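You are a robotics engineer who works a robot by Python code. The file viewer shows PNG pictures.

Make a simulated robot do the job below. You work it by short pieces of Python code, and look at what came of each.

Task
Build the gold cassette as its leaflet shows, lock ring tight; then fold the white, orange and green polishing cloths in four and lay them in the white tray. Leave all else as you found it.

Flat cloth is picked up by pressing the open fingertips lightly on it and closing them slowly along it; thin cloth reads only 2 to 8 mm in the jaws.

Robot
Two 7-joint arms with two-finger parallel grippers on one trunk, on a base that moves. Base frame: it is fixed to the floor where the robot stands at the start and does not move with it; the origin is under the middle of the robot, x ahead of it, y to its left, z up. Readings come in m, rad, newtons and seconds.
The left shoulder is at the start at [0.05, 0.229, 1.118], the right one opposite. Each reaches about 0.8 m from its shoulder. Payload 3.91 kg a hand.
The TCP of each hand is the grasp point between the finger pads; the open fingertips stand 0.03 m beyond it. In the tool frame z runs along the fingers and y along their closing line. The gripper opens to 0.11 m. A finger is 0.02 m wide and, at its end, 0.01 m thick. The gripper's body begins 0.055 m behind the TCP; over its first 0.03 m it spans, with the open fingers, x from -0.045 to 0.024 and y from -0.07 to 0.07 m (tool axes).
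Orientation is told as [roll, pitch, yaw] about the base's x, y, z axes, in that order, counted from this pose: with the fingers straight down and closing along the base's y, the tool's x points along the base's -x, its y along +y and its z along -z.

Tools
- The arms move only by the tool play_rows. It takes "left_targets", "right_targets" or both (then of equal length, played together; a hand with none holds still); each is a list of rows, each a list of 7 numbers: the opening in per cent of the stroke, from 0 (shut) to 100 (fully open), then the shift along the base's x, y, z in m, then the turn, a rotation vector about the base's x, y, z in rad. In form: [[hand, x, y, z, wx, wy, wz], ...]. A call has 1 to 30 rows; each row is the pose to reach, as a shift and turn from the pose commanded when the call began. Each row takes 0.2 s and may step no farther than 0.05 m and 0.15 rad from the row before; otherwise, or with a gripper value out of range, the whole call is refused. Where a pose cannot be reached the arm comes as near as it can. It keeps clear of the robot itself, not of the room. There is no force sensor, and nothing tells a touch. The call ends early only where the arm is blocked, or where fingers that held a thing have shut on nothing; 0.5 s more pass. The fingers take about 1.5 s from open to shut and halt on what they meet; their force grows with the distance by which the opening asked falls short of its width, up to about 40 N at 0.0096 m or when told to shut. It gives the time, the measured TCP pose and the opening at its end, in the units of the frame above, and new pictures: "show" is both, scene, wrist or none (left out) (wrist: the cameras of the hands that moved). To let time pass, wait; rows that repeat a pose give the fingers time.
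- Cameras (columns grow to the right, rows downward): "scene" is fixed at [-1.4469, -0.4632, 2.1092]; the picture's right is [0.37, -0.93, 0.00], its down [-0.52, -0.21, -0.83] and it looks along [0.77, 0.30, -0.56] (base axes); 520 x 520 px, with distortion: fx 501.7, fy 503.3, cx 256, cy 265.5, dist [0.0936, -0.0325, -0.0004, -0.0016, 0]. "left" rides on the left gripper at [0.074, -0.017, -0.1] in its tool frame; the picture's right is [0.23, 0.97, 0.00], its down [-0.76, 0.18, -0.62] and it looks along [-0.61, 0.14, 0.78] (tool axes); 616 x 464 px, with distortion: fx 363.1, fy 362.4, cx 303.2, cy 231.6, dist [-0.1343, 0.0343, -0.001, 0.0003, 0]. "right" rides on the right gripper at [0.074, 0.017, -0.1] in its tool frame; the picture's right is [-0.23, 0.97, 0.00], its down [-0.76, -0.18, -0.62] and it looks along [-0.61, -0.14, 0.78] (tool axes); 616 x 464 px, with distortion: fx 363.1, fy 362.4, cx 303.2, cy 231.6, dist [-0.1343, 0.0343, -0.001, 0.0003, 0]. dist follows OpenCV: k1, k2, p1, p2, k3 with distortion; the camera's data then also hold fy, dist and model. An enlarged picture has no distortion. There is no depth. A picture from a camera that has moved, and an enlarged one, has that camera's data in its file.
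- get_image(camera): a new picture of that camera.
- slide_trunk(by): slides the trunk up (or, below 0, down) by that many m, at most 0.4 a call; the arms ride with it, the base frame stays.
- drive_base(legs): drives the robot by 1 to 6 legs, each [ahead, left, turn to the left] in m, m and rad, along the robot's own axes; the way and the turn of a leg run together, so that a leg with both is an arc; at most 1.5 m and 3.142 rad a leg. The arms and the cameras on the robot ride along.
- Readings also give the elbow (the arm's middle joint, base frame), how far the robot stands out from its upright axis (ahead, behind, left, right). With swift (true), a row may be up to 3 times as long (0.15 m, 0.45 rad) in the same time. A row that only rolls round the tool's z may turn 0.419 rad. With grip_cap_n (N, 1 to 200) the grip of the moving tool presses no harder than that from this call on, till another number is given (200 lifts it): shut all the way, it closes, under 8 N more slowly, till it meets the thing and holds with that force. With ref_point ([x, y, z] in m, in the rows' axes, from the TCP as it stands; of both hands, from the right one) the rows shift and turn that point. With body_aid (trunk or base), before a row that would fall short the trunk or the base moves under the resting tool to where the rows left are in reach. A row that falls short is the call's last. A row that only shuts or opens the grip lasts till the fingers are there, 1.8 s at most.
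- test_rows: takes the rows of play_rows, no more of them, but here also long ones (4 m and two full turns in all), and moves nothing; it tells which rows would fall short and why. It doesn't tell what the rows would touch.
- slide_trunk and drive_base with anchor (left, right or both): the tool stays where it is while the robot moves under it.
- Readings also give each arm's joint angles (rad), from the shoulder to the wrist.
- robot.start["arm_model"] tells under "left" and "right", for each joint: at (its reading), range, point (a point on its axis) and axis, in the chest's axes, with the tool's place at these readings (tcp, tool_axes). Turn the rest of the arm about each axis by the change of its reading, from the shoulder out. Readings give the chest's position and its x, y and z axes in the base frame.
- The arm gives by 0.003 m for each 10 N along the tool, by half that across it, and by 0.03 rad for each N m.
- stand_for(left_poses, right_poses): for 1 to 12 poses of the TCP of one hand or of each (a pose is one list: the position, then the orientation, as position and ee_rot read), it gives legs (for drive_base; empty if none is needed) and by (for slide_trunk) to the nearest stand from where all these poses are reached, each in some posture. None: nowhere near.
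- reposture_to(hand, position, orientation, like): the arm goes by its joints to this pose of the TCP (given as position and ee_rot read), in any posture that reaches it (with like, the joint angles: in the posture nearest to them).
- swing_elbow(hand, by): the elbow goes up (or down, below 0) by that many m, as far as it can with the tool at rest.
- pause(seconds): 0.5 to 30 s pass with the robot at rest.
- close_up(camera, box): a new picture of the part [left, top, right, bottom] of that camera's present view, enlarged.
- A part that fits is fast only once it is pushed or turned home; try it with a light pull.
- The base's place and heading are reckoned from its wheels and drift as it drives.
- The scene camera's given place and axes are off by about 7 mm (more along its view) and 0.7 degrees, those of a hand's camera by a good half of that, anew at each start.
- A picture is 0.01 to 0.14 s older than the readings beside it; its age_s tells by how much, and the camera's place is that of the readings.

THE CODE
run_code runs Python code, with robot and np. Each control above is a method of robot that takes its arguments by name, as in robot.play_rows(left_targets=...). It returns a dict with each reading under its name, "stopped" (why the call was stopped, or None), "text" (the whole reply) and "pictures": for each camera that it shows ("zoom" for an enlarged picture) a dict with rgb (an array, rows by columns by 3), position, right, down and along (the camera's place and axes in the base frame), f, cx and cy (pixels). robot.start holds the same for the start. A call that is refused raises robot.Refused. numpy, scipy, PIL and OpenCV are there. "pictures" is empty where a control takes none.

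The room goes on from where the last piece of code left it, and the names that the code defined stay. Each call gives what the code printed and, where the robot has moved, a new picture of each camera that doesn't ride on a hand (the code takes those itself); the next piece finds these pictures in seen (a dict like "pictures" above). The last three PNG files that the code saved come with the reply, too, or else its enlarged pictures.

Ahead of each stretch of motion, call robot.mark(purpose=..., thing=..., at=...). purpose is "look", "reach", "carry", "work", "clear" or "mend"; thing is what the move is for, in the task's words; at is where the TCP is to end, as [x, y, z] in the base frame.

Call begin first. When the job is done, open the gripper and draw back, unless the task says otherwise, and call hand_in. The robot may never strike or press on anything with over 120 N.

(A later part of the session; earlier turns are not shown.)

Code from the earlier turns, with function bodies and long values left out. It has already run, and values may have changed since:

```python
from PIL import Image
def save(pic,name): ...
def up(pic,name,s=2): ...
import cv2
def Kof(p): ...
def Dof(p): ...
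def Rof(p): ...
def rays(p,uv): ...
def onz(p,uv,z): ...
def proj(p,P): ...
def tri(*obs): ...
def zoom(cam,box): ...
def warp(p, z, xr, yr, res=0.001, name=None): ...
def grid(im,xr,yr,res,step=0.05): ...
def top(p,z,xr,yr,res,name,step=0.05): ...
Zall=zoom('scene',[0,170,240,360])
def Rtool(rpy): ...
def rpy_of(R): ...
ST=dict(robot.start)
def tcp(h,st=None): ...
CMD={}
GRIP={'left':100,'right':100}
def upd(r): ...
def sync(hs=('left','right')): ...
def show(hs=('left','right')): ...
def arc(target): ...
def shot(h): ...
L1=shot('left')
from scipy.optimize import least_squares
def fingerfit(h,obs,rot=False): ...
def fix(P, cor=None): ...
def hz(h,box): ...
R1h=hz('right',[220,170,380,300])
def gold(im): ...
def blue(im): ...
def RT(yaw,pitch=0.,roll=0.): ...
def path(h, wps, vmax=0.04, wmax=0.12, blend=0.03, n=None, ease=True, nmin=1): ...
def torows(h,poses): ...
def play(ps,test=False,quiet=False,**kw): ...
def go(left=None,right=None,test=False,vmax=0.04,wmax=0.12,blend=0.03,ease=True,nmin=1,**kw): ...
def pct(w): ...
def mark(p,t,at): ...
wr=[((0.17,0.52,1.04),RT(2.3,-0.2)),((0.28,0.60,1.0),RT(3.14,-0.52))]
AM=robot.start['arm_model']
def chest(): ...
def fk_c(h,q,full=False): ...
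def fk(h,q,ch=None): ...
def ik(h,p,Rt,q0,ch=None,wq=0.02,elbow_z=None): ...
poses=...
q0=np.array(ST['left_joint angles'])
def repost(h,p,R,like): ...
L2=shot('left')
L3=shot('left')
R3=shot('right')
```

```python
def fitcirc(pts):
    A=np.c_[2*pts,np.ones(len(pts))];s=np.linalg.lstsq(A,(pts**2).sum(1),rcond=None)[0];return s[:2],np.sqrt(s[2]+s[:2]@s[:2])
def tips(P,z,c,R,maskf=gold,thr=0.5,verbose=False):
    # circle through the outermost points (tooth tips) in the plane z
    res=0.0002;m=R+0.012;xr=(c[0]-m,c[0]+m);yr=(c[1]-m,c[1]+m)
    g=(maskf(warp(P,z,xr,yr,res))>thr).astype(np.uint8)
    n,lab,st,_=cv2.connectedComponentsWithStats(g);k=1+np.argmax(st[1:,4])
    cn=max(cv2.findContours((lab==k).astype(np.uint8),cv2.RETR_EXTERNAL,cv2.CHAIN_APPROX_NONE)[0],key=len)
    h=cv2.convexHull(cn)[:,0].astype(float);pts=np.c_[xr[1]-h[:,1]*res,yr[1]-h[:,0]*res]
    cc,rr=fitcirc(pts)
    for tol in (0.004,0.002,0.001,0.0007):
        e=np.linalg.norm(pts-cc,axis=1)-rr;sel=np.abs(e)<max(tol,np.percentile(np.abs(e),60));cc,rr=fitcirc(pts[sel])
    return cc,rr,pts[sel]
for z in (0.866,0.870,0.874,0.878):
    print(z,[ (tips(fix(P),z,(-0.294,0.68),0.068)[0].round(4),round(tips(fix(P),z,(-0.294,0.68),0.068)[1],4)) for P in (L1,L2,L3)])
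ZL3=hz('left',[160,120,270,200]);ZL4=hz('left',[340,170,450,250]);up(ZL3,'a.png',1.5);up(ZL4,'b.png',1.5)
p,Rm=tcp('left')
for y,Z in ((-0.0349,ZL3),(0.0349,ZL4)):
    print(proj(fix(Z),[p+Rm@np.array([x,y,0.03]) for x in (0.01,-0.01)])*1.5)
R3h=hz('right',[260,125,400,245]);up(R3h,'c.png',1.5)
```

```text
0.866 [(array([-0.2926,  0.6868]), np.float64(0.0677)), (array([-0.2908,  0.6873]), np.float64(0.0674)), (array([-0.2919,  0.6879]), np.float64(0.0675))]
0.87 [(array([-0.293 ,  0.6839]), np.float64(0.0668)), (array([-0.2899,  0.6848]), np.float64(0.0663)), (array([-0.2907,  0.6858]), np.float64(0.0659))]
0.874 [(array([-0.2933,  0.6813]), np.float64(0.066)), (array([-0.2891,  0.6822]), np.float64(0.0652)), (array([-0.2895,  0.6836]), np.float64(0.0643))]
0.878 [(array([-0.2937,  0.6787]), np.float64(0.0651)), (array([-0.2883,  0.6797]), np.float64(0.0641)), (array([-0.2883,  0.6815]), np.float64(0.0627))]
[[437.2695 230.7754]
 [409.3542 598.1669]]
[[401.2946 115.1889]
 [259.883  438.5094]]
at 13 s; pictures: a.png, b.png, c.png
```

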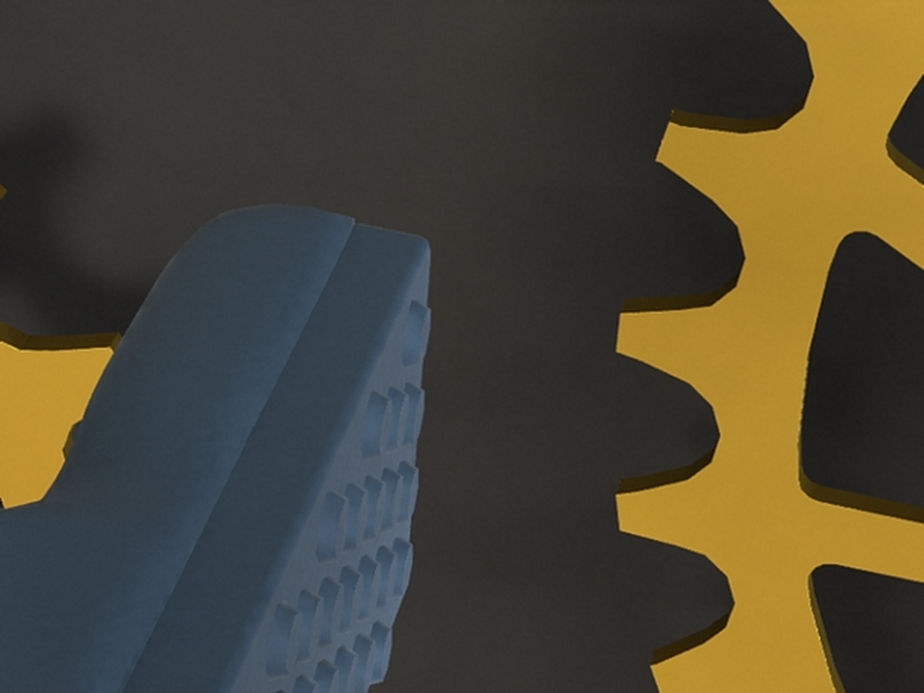

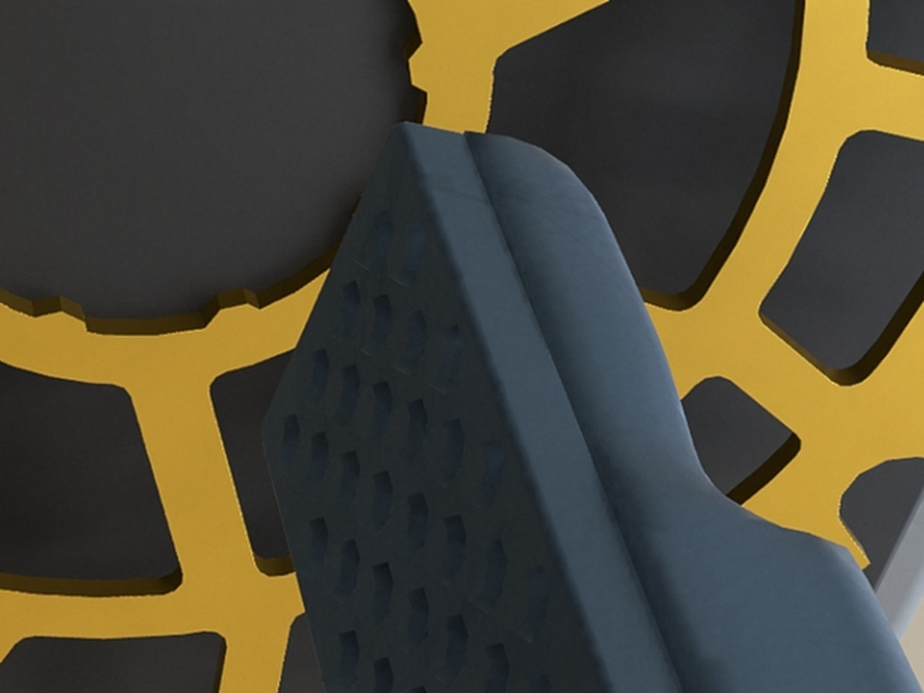

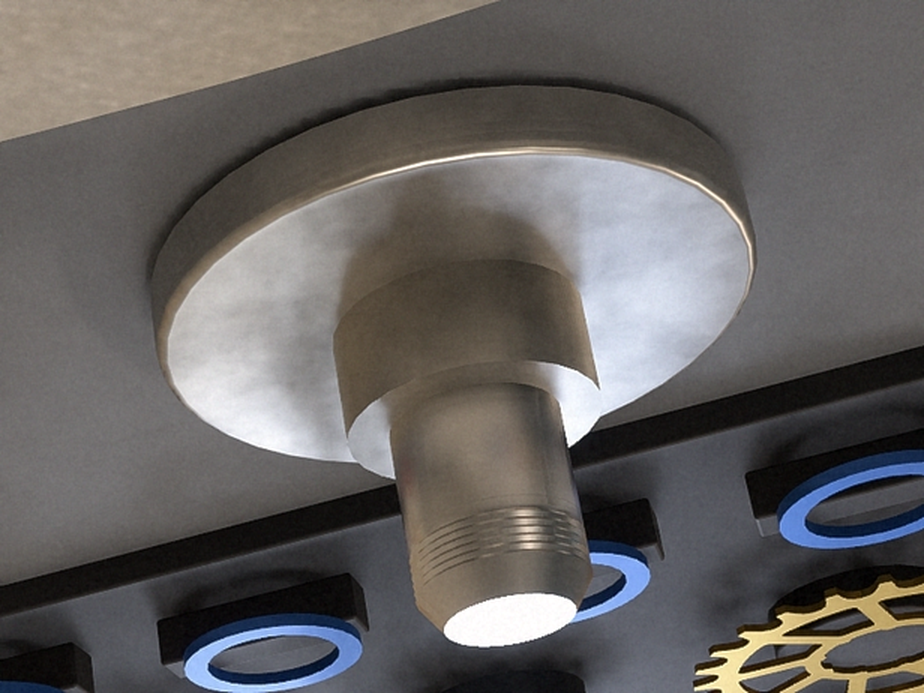

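```python
A,B=fix(R1h),fix(R3h)
circ={'top':([(360,583),(516,586),(438,531),(438,639)],[(444,630),(578,605),(510,594),(500,646)]),
'basetop':([(123,300),(432,66),(760,300),(250,495),(650,490)],[(168,360),(750,260),(500,153),(300,457)]),
'shtop':([(440,303),(301,395),(581,392)],[(480,362),(349,438),(601,405)])}
ext={'shbot':((440,227),(470,260)),'postbot':((440,341),(480,384)),'cham':((438,481),(500,549)),'thr':((440,447),(500,510)),'basebot':((440,15),(500,86))}
def res(x):
    o=[]
    for i,(k,(a,b)) in enumerate(circ.items()):
        for P,uv in ((A,a),(B,b)):
            Q=onz(P,np.array(uv)/1.5,x[2+2*i]); o+=list(np.linalg.norm(Q[:,:2]-x[:2],axis=1)-x[3+2*i])
    return np.array(o)*1000
s=least_squares(res,[0.06,0.59,0.93,0.011,0.87,0.052,0.89,0.021],x_scale=0.001);print(s.x,s.fun.round(1));hub=s.x
for k,r_ in (('shbot',hub[7]),('postbot',0.015),('cham',0.015),('thr',0.015),('basebot',hub[5])):
    print(k,[round(least_squares(lambda z:np.linalg.norm(onz(P,np.array(uv)/1.5,z[0])[:2]-hub[:2])-r_,[{'shbot':.86,'postbot':.88,'cham':.91,'thr':.9,'basebot':.85}[k]],x_scale=.001).x[0],4) for P,uv in zip((A,B),ext[k])])
top(fix(L3),0.8665,(-0.37,-0.19),(0.60,0.77),0.0002,'a.png',0.01)
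cc,rr,pts=tips(fix(L3),0.8665,(-0.294,0.68),0.068);a=np.arctan2(*(pts-cc).T[::-1]);print(cc,rr,np.degrees(np.angle(np.exp(32j*a).mean())/32))
```

```text
[0.0634 0.6028 0.9231 0.0117 0.8646 0.0533 0.8848 0.0229] [ 0.5 -0.9  0.5 -1.2  0.3 -0.2  0.1  0.8  1.1  0.4  0.3 -2.4 -2.   1.1 -1.1  0.2  2.3  0.6  0.5 -0.3 -0.4  0.7 -1.1]
shbot [np.float64(0.8638), np.float64(0.865)]
postbot [np.float64(0.8836), np.float64(0.885)]
cham [np.float64(0.9157), np.float64(0.9161)]
thr [np.float64(0.9084), np.float64(0.8957)]
basebot [np.float64(0.8482), np.float64(0.8517)]
[-0.2918  0.6876] 0.06732568474749669 0.17645202830885728
at 13 s; pictures: a.png
```

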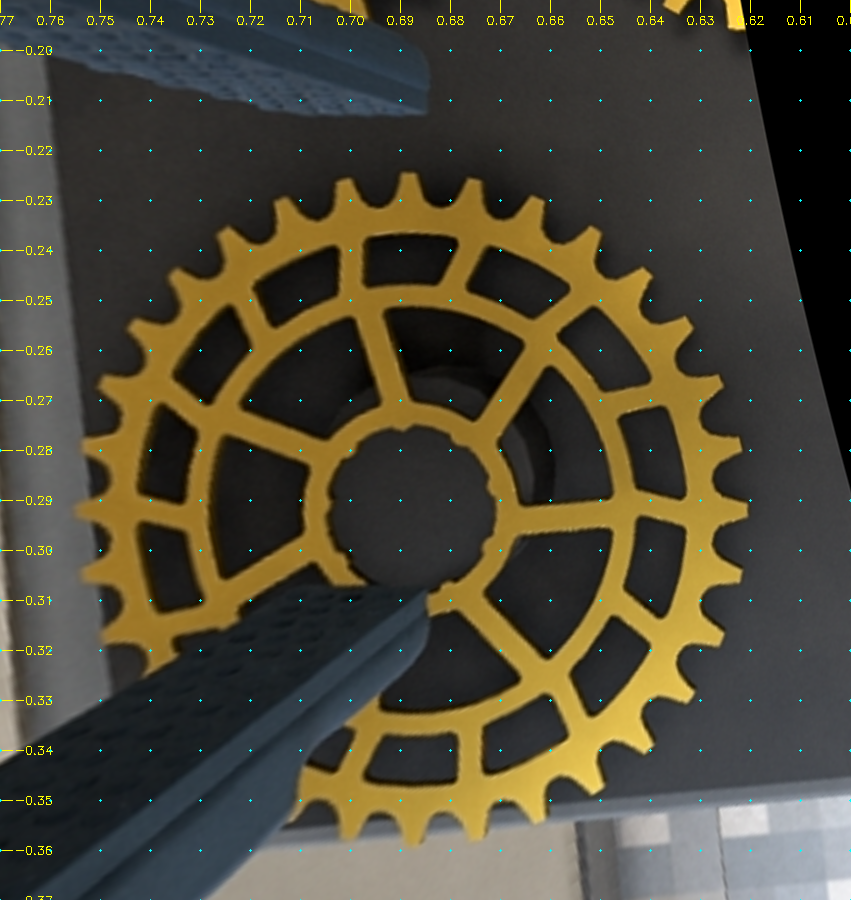

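```python
th=np.radians(5.8);c1=np.array([-0.2918,0.6876]);g1=c1+0.040*np.array([np.cos(th),np.sin(th)]);Rg=RT(np.pi/2+th)
mark('reach','largest gold sprocket',(*g1,0.893))
go(left=[((*g1,0.912),Rg),((*g1,0.8925),Rg)],vmax=0.016,blend=0.006)
L4=shot('left');up(L4,'a.png',1.5);Z=hz('left',[340,160,480,265]);up(Z,'b.png',1.5)
print([ (z,tips(fix(L4),z,c1,0.068)[:2]) for z in (0.8645,0.8665,0.8685)])
```

```text
NOTE ["left joints allow a turn about the tool's z of: [3.491, -2.443]"]
left [-0.2518  0.6913  0.8956] err mm [ 0.2048 -0.3423  3.1   ] rot err [-0.0005  0.005  -0.002 ] w 0.0688 q [1.63, 0.838, -1.763, 1.389, 1.634, -1.435, 0.518] t 14.0
[(0.8645, (array([-0.2932,  0.689 ]), np.float64(0.06840048623196233))), (0.8665, (array([-0.2921,  0.6879]), np.float64(0.06728583806741932))), (0.8685, (array([-0.2911,  0.6868]), np.float64(0.06617882399749163)))]
at 14 s; pictures: scene, a.png, b.png
```

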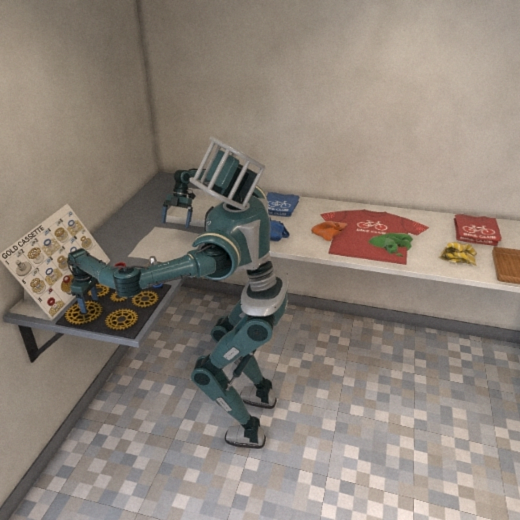

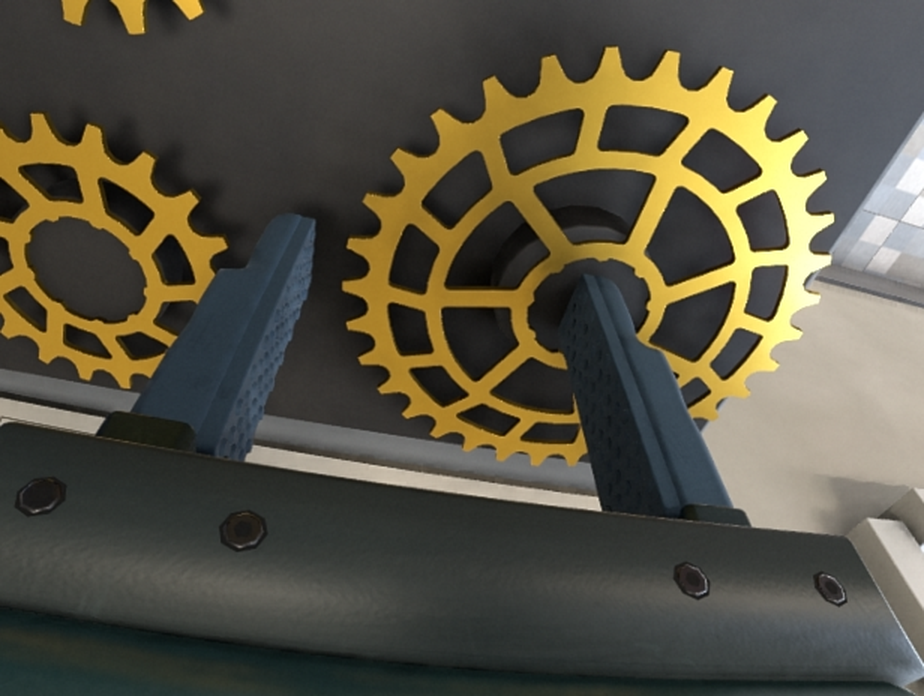

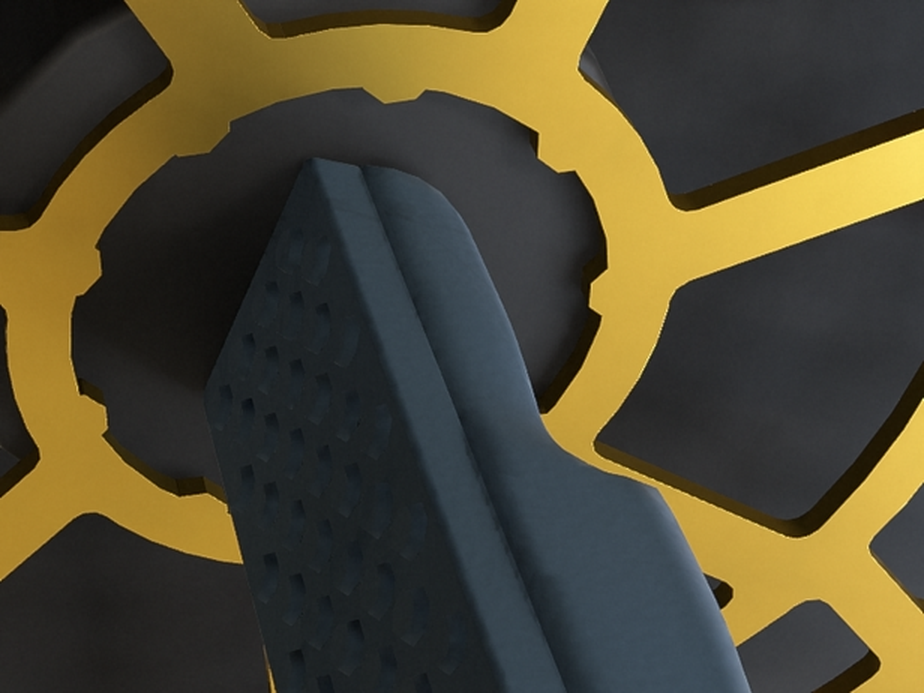

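```python
def grip(h,g,cap=None,dp=(0,0,0),n=1,**kw):
    p,Rm=CMD[h]
    if cap is not None: kw['grip_cap_n']=cap
    return play({h:[(p+np.array(dp),Rm,g)]*n},**kw)
mark('work','largest gold sprocket',(*g1,0.895))
p,Rm=CMD['left'];p2=np.array([*g1,0.8948])
play({'left':[(p2,Rm,GRIP['left']),(p2,Rm,0)]},grip_cap_n=12)
L5=shot('left');up(L5,'a.png',1.5);Z=hz('left',[180,130,460,290]);up(Z,'b.png',1.5)
print([ (z,tips(fix(L5),z,c1,0.068)[:2]) for z in (0.8665,)])
```

```text
NOTE ["left joints allow a turn about the tool's z of: [3.491, -2.443]"]
left [-0.252   0.6914  0.8957] err mm [ 0.0048 -0.2423  0.9   ] rot err [-0.0003  0.003   0.002 ] w 0.0537 q [1.628, 0.838, -1.761, 1.389, 1.634, -1.436, 0.52] t 15.6
[(0.8665, (array([-0.291 ,  0.6874]), np.float64(0.06737930286396966)))]
at 16 s; pictures: scene, a.png, b.png
```

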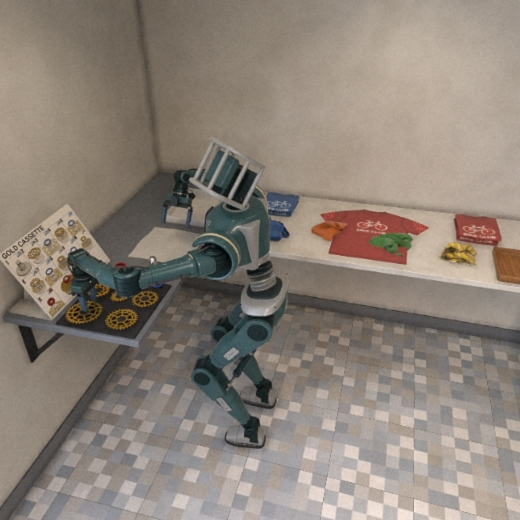

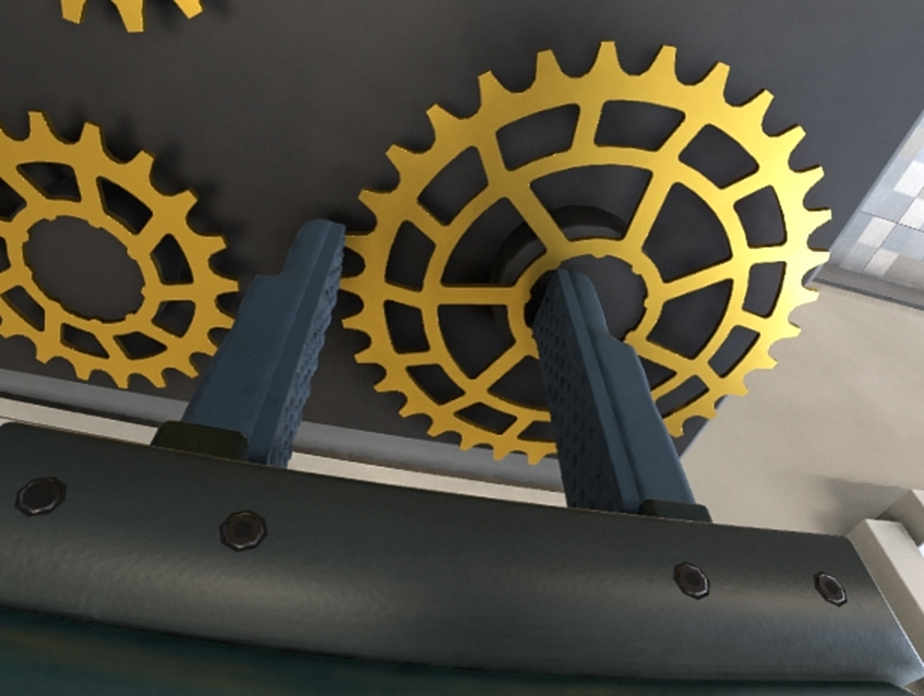

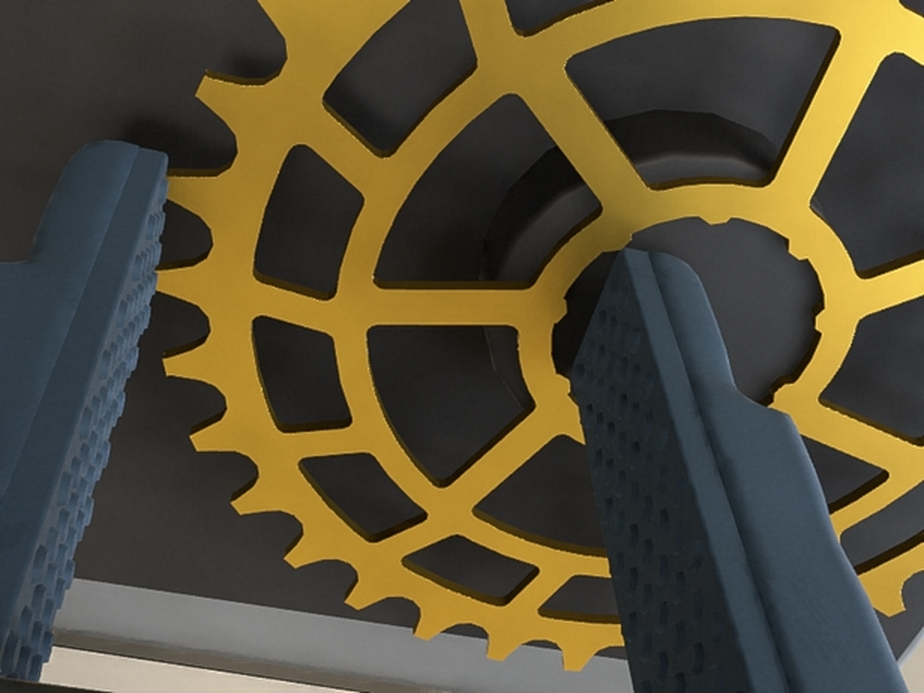

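```python
p,Rm=tcp('left');cc=tips(fix(L5),0.8665,c1,0.068)[0];OFF=Rm.T@(np.array([*cc,0.8665])-p);print(OFF)
mark('carry','largest gold sprocket',(0.10,0.606,0.965))
go(left=[((*(g1+[0.003,-0.002]),0.925),Rg)],vmax=0.012)
L6=shot('left');up(L6,'a.png',1.5)
p,Rm=tcp('left');q=p+Rm@OFF;print(q,tips(fix(L6),q[2],q[:2],0.068)[:2])
up(zoom('scene',[50,270,130,335]),'b.png',1.5)
```

```text
[-0.0001  0.0391  0.0293]
NOTE ["left joints allow a turn about the tool's z of: [3.491, -2.443]"]
left [-0.2491  0.6897  0.9248] err mm [-0.0952  0.0577 -0.2   ] rot err [ 0.0004 -0.004   0.002 ] w 0.0536 q [1.672, 0.848, -1.731, 1.41, 1.653, -1.496, 0.531] t 17.0
[-0.2879  0.6858  0.8953] (array([-0.2882,  0.6855]), np.float64(0.0671631062031646))
at 17 s; pictures: scene, a.png, b.png
```

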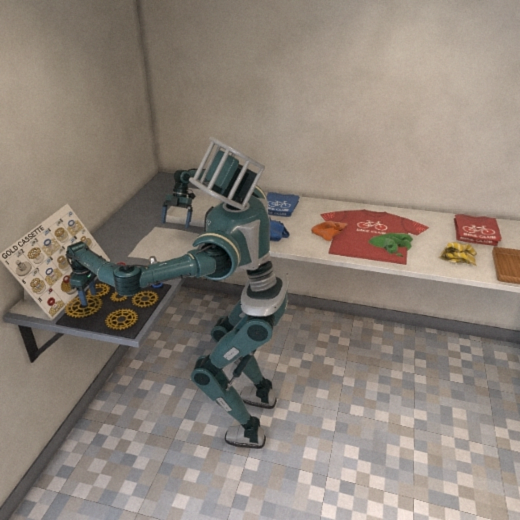

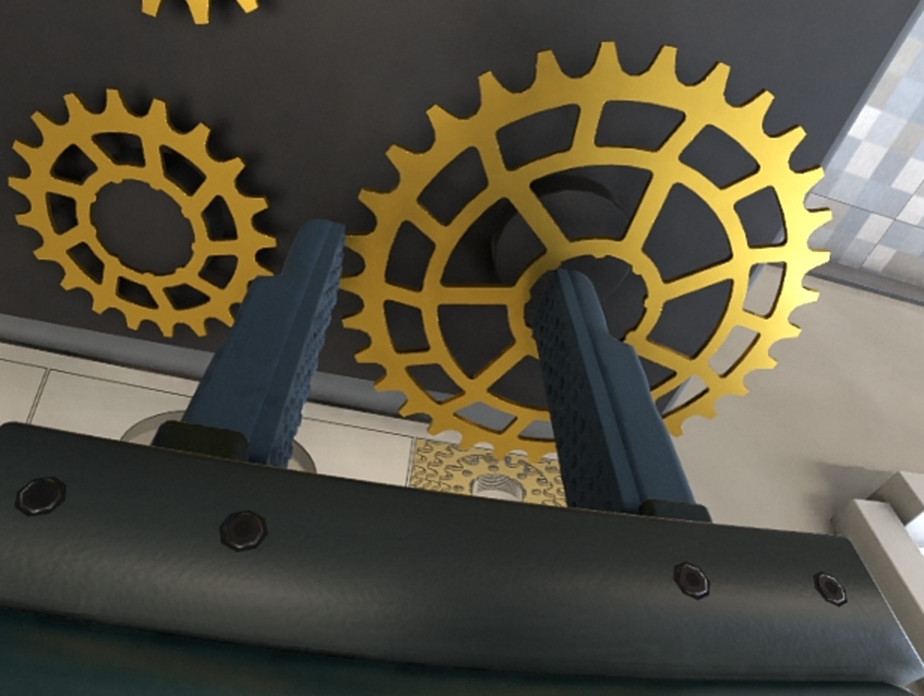

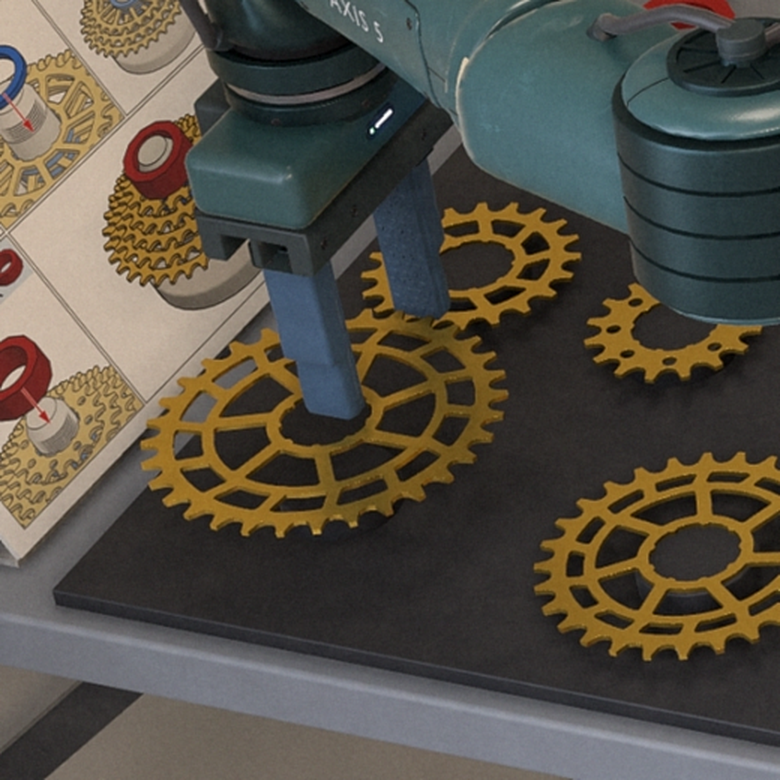

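```python
HUB=np.array([0.0634,0.6028]);t1=HUB-(Rg@OFF)[:2]
go(left=[((-0.19,0.672,0.972),Rg),((0.02,0.615,0.975),Rg),((*t1,0.968),Rg)],vmax=0.03)
L7=shot('left');up(L7,'a.png',1.5);Z7=hz('left',[300,130,480,265]);up(Z7,'b.png',1.5)
R7=hz('right',[230,150,450,315]);up(R7,'c.png',1.5)
p,Rm=tcp('left');q=p+Rm@OFF;print(q,tips(fix(L7),q[2],q[:2],0.068)[:2])
```

```text
NOTE ["left joints allow a turn about the tool's z of: [4.363, -1.571]"]
left [0.1024 0.6059 0.968 ] err mm [ 0.1094 -0.7853  0.    ] rot err [ 0.0002 -0.002   0.003 ] w 0.0536 q [1.749, 0.183, -1.644, 1.653, 1.742, -1.515, 1.438] t 20.4
[0.0636 0.6019 0.9386] (array([0.0634, 0.6017]), np.float64(0.06720949671817437))
at 20 s; pictures: scene, a.png, b.png, c.png
```

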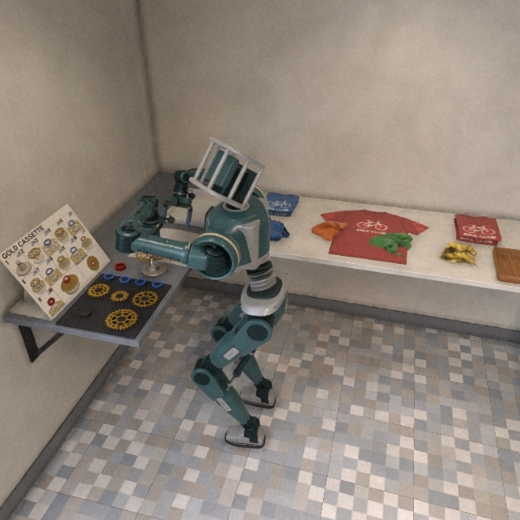

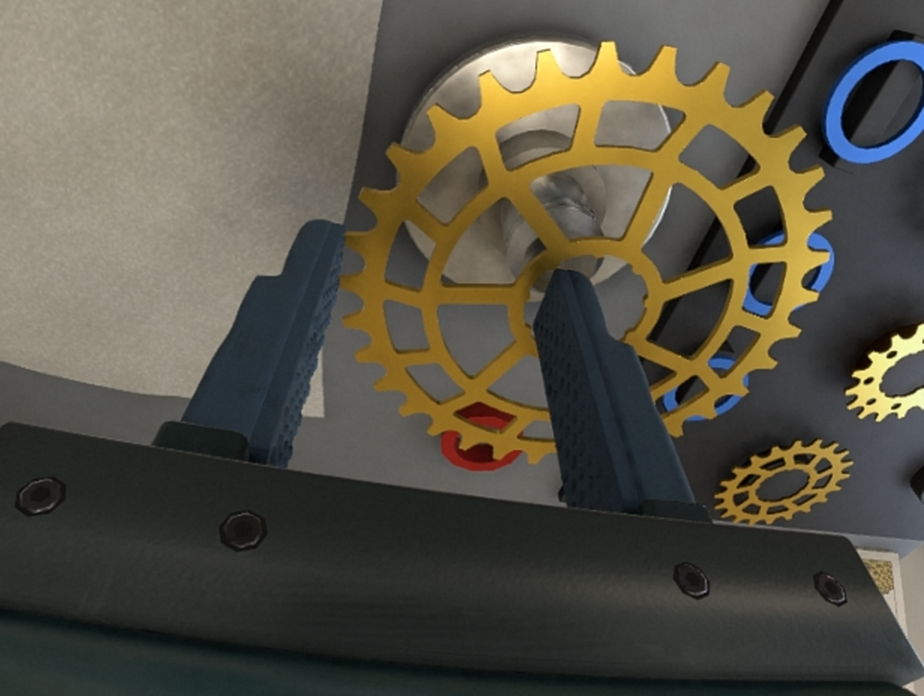

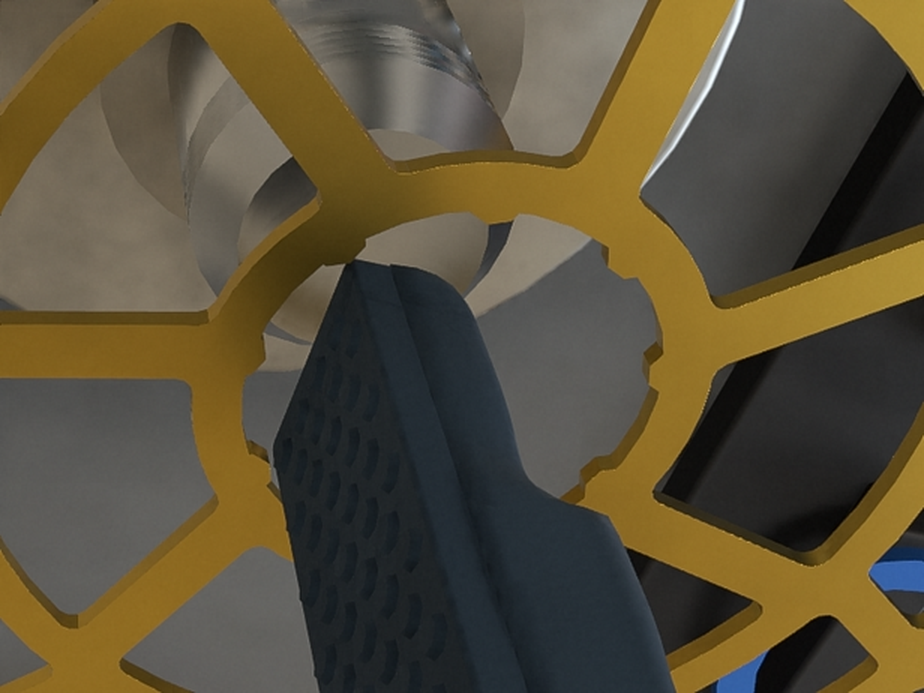

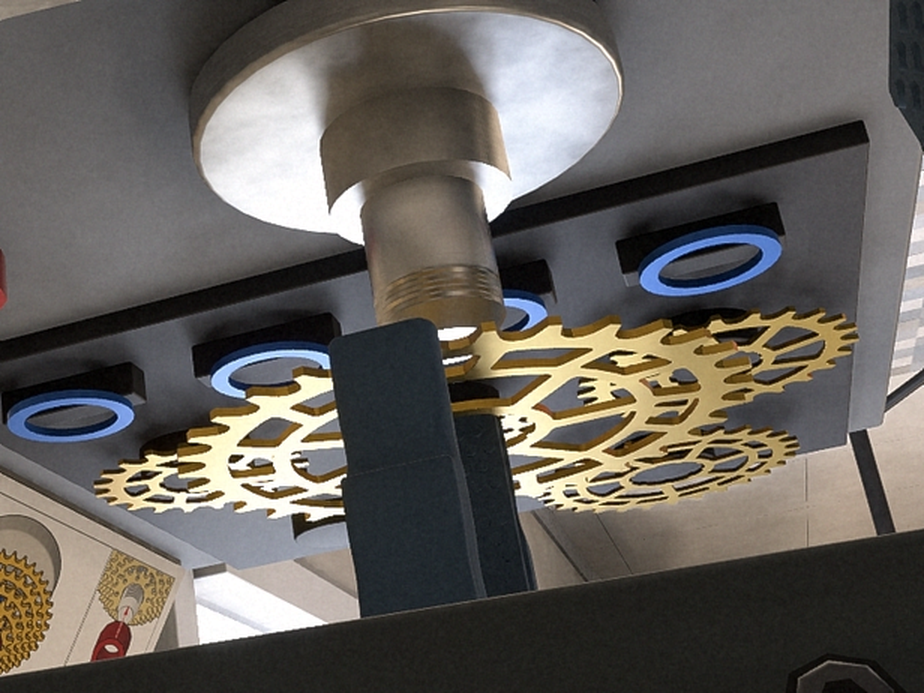

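```python
Zq=fix(Z7);Lq=fix(L7)
ptop=np.array([(385,129),(489,235),(470,290),(300,337),(275,325),(238,250),(290,160)])/1.5
pb=np.array([(500,295),(590,240),(280,370),(20,305)])/1.5
pb2=np.array([(530,42),(668,140),(440,85),(404,160)])/1.5
def res(x):
    return 1000*np.r_[np.linalg.norm(onz(Zq,ptop,x[2])[:,:2]-x[:2],axis=1)-x[3],np.linalg.norm(onz(Zq,pb,x[2]-0.0585)[:,:2]-x[:2],axis=1)-x[4],np.linalg.norm(onz(Lq,pb2,x[2]-0.0585)[:,:2]-x[:2],axis=1)-x[4]]
s=least_squares(res,[0.063,0.603,0.923,0.0115,0.0533],x_scale=.001);print(s.x,s.fun.round(1))
def overlay(P,circs,name,s=1.5):
    im=cv2.resize(np.asarray(P['rgb']).astype(np.uint8),None,fx=s,fy=s,interpolation=cv2.INTER_CUBIC);a=np.linspace(0,2*np.pi,60)
    for (x,y,z,r_),col in circs:
        for u,v in (proj(P,np.c_[x+r_*np.cos(a),y+r_*np.sin(a),np.full(60,z)])+0.5)*s-0.5: cv2.circle(im,(int(round(u)),int(round(v))),1,col,-1)
    Image.fromarray(im).save(name)
x=s.x
overlay(Zq,[((*x[:3],x[3]),(255,0,0)),((*x[:2],x[2]-0.0385,0.0229),(255,0,0)),((*x[:2],x[2]-0.0585,x[4]),(255,0,0)),((*q,0.0165),(0,255,0))],'a.png')
overlay(fix(R7),[((*HUB,0.923,0.0117),(255,0,0)),((*HUB,0.8646,0.0533),(255,0,0)),((*q,0.0673),(0,255,0))],'b.png')
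```

```text
[0.0683 0.6006 0.9193 0.0113 0.0525] [ 0.1 -0.1  0.2 -0.2  0.   0.1 -0.1 -0.7  0.6  0.4  0.2  0.3 -0.5  0.4 -0.7]
at 20 s; pictures: a.png, b.png
```

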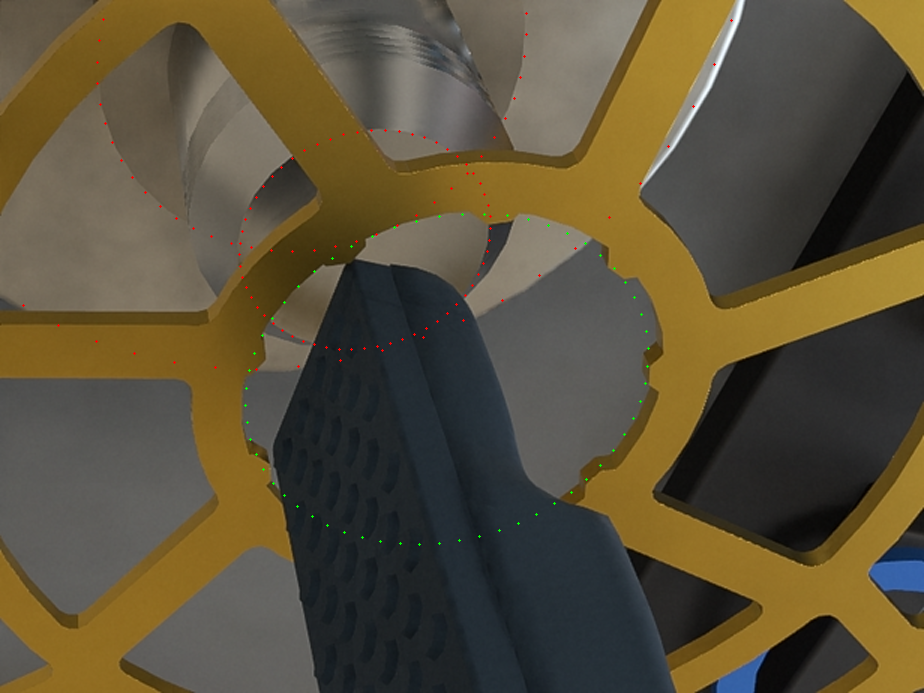

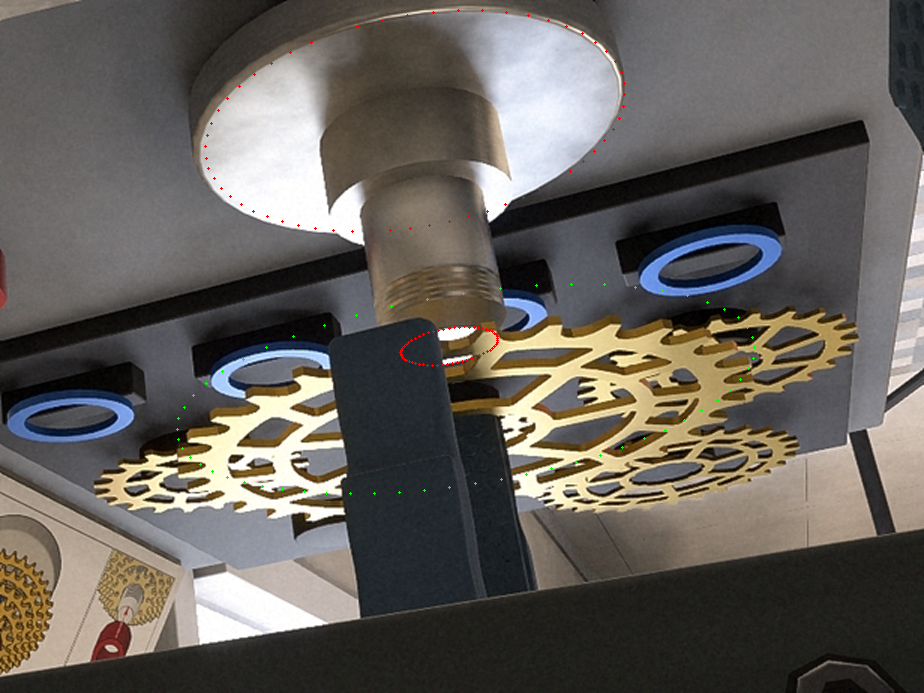

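```python
HL=np.array([0.0680,0.6020]);t1=HL-(Rg@OFF)[:2]+[0,0.0005]
go(left=[((*t1,0.9525),Rg)],vmax=0.008)
Z8=hz('left',[300,130,480,265]);R8=hz('right',[230,150,450,315])
p,Rm=tcp('left');q=p+Rm@OFF;print(q)
overlay(fix(Z8),[((*q,0.0165),(0,255,0)),((*q[:2],0.9200,0.0113),(255,0,0))],'a.png');up(R8,'b.png',1.5)
```

```text
NOTE ["left joints allow a turn about the tool's z of: [4.363, -1.571]"]
left [0.1065 0.6068 0.9527] err mm [-0.3906  0.4147  0.2   ] rot err [ 0.0012 -0.0019  0.003 ] w 0.0536 q [1.733, 0.168, -1.676, 1.648, 1.723, -1.48, 1.442] t 21.6
[0.0677 0.6028 0.9233]
at 22 s; pictures: scene, a.png, b.png
```

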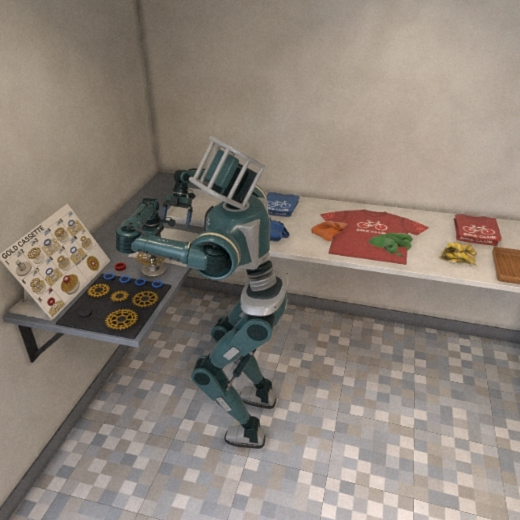

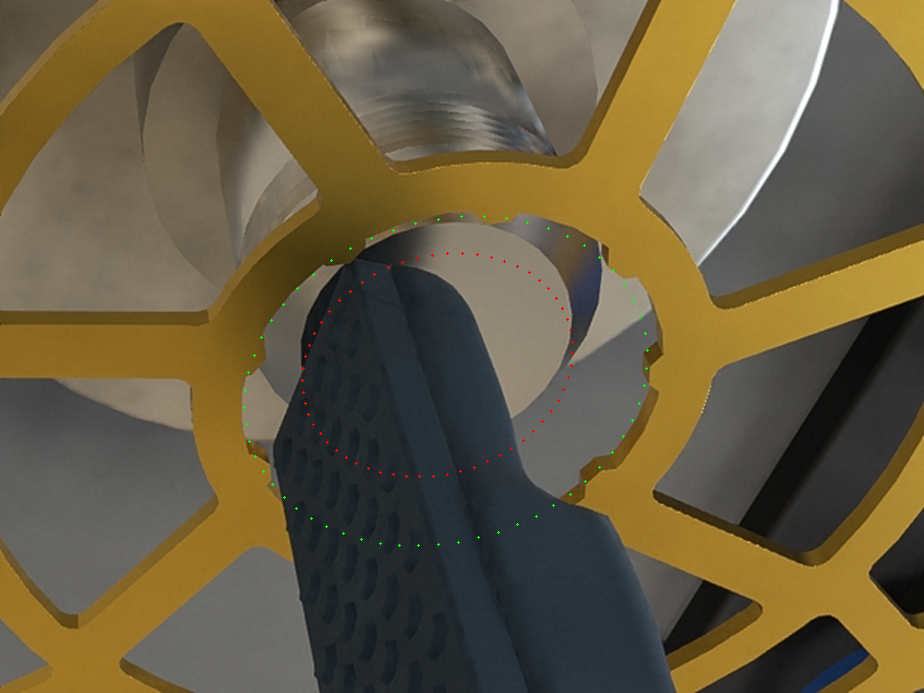

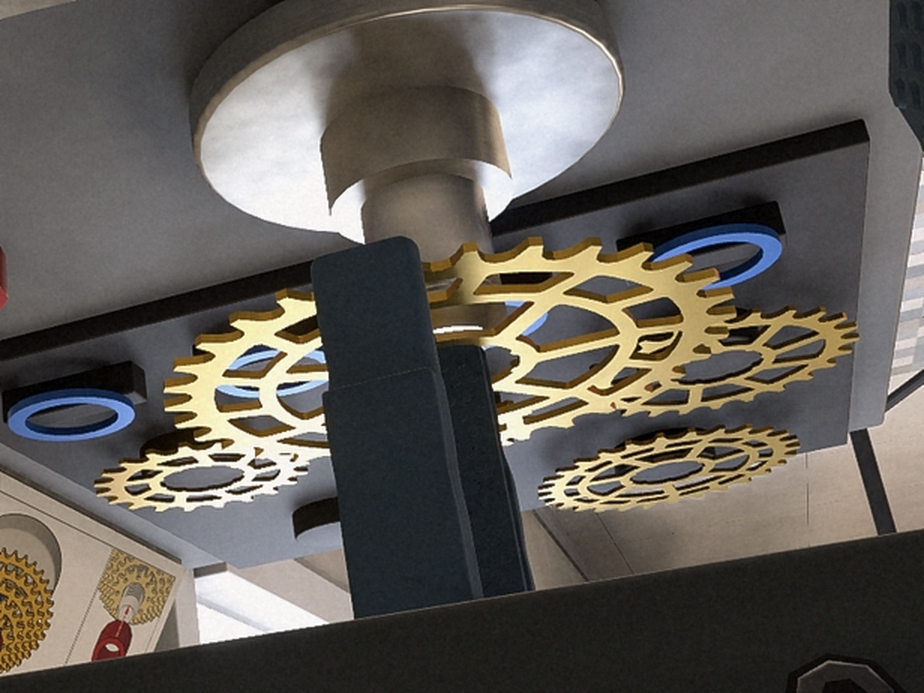

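```python
p2=CMD['left'][0]+[0,0,-0.004]
mark('carry','largest gold sprocket',p2)
play({'left':[(p2,Rg,0),(p2,Rg,0)]})
Z9=hz('left',[300,130,480,265]);p,Rm=tcp('left');q=p+Rm@OFF;print(q)
overlay(fix(Z9),[((*q,0.0165),(0,255,0)),((*q[:2],0.9167,0.0113),(255,0,0))],'a.png')
mark('clear','largest gold sprocket',p2)
grip('left',pct(0.066))
up(shot('left'),'b.png',1.5);up(hz('right',[230,110,450,275]),'c.png',1.5)
```

```text
NOTE ["left joints allow a turn about the tool's z of: [4.363, -1.571]"]
left [0.1065 0.6066 0.9488] err mm [-0.3906  0.2147  0.3   ] rot err [ 0.0002 -0.002   0.003 ] w 0.0536 q [1.726, 0.168, -1.679, 1.648, 1.717, -1.475, 1.443] t 22.1
[0.0677 0.6026 0.9194]
NOTE ["left joints allow a turn about the tool's z of: [4.363, -1.571]"]
left [0.1066 0.6065 0.9487] err mm [-0.2906  0.1147  0.2   ] rot err [ 0.0014 -0.0039  0.003 ] w 0.0657 q [1.726, 0.168, -1.679, 1.648, 1.717, -1.475, 1.443] t 22.7
at 23 s; pictures: scene, a.png, b.png, c.png
```

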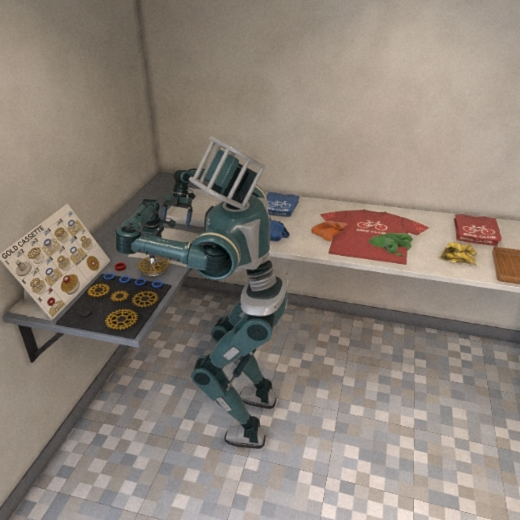

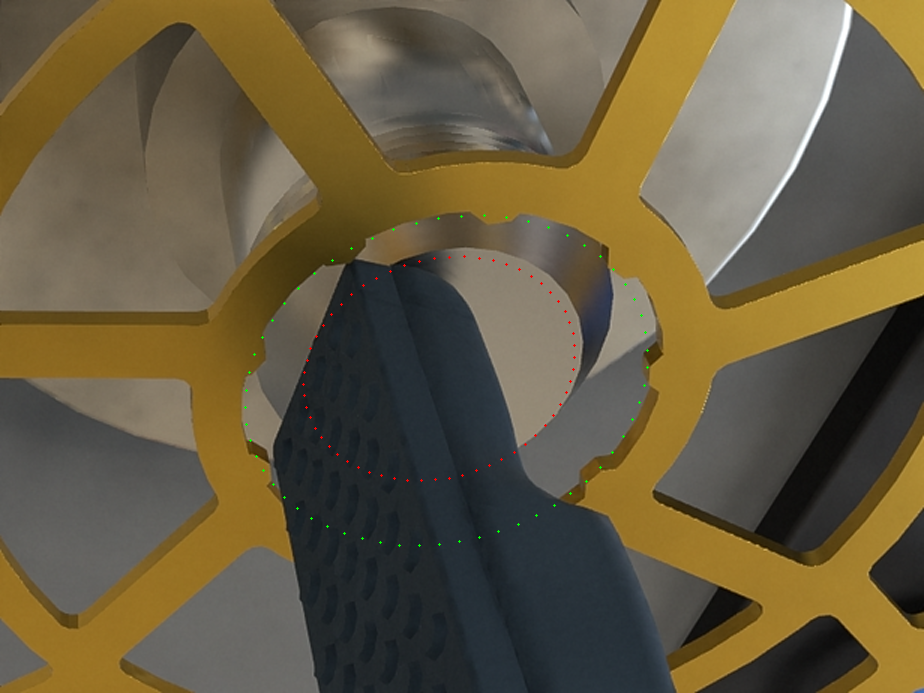

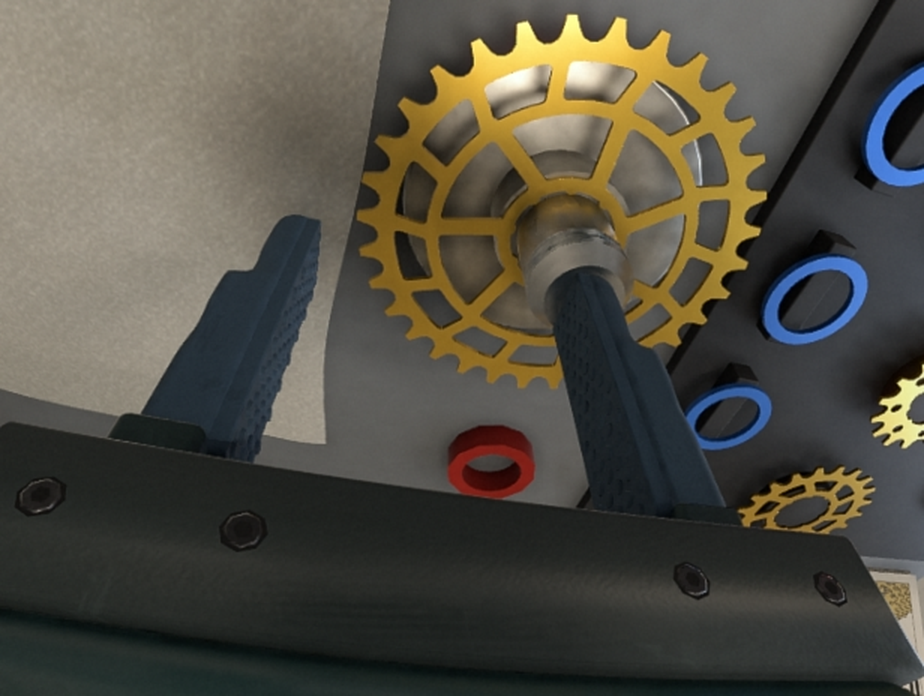

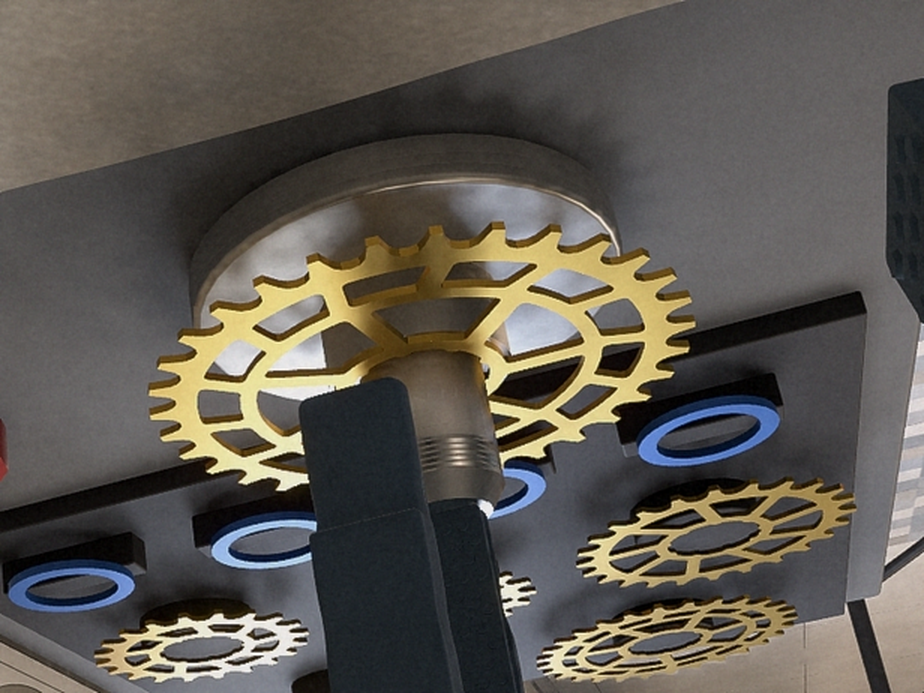

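```python
from scipy.optimize import brentq
def locate(P,c,R,z0,maskf=gold):
    Q=fix(P);z=z0
    for i in range(4):
        cc,rr,pts=tips(Q,z,c,R,maskf);h=Q['position'][2]-z;z=Q['position'][2]-h*R/rr;c=cc
    cc,rr,pts=tips(Q,z,c,R,maskf);return np.array([*cc,z]),pts
L9=shot('left');print('s1 seat',locate(L9,HL,0.0673,0.881)[0])
def ringfit(P,z,c,maskf=blue,R=0.022):
    Q=fix(P);res=0.0001;m=R+0.01;xr=(c[0]-m,c[0]+m);yr=(c[1]-m,c[1]+m)
    im=warp(Q,z,xr,yr,res);return grid(im,xr,yr,res,0.01)
for nm,P in (('L7',L7),('L9',L9)):
    for c in ((-0.035,0.53),(-0.047,0.60)):
        try: print(nm,tips(fix(P),0.867,c,0.024,blue)[:2])
        except Exception as e: print(e)
top(fix(L7),0.867,(-0.1,0.0),(0.48,0.72),0.00025,'a.png',0.01)
top(fix(L9),0.867,(-0.1,0.0),(0.48,0.72),0.00025,'b.png',0.01)
```

```text
s1 seat [0.0685 0.6013 0.881 ]
L7 (array([-0.0363,  0.5236]), np.float64(0.021626193180630776))
L7 (array([-0.0485,  0.5956]), np.float64(0.02044746823937904))
L9 (array([-0.0359,  0.524 ]), np.float64(0.021411358594781008))
L9 (array([-0.0476,  0.5964]), np.float64(0.021375380293038666))
at 23 s; pictures: a.png, b.png
```

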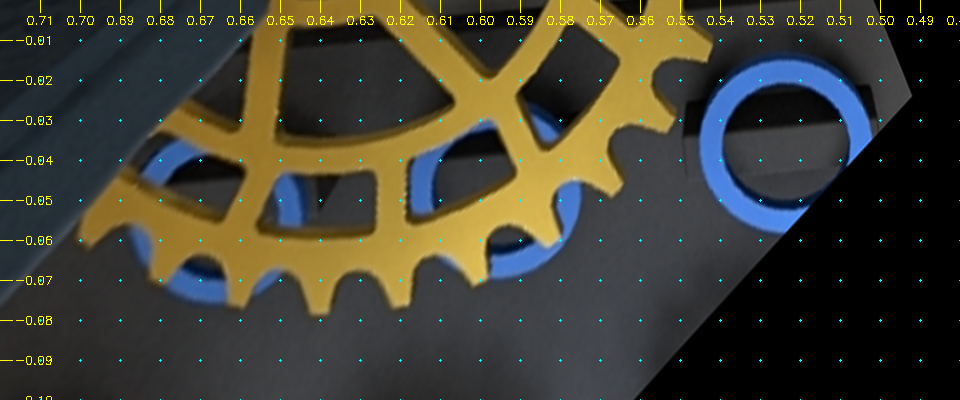

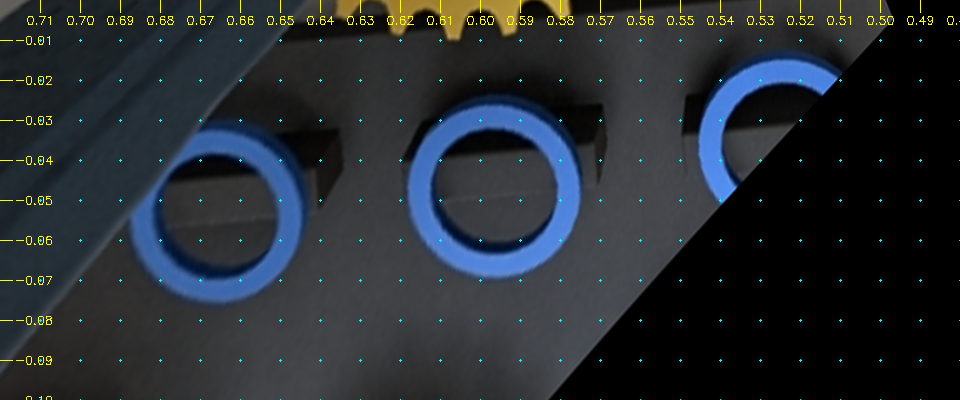

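```python
mark('reach','blue spacer',(-0.036,0.524,0.895))
p=CMD['left'][0]
go(left=[(p+[-0.005,-0.005,0.02],Rg),((-0.01,0.54,0.965),Rg,pct(0.058)),((-0.036,0.524,0.918),Rg,pct(0.058))],blend=0.015)
La=shot('left');Za=hz('left',[210,110,410,260]);up(Za,'a.png',1.5)
for z in (0.865,0.867,0.869): print(z,tips(fix(La),z,(-0.036,0.524),0.024,blue)[:2],tips(fix(L9),z,(-0.036,0.524),0.024,blue)[:2])
up(hz('right',[360,170,460,245]),'b.png',1.5)
```

```text
NOTE ["left joints allow a turn about the tool's z of: [4.363, -1.571]"]
left [-0.0361  0.5239  0.9176] err mm [-0.1 -0.1 -0.4] rot err [-0.0002  0.002   0.002 ] w 0.0595 q [1.7, 0.693, -1.744, 2.194, 1.599, -1.442, 1.468] t 24.6
0.865 (array([-0.0359,  0.5239]), np.float64(0.021717399651001265)) (array([-0.0379,  0.5238]), np.float64(0.02176127891188891))
0.867 (array([-0.0356,  0.5229]), np.float64(0.021423171929188623)) (array([-0.0359,  0.524 ]), np.float64(0.02141135859477712))
0.869 (array([-0.0353,  0.522 ]), np.float64(0.021122294144456107)) (array([-0.0341,  0.5241]), np.float64(0.02121775675179132))
at 25 s; pictures: scene, a.png, b.png
```

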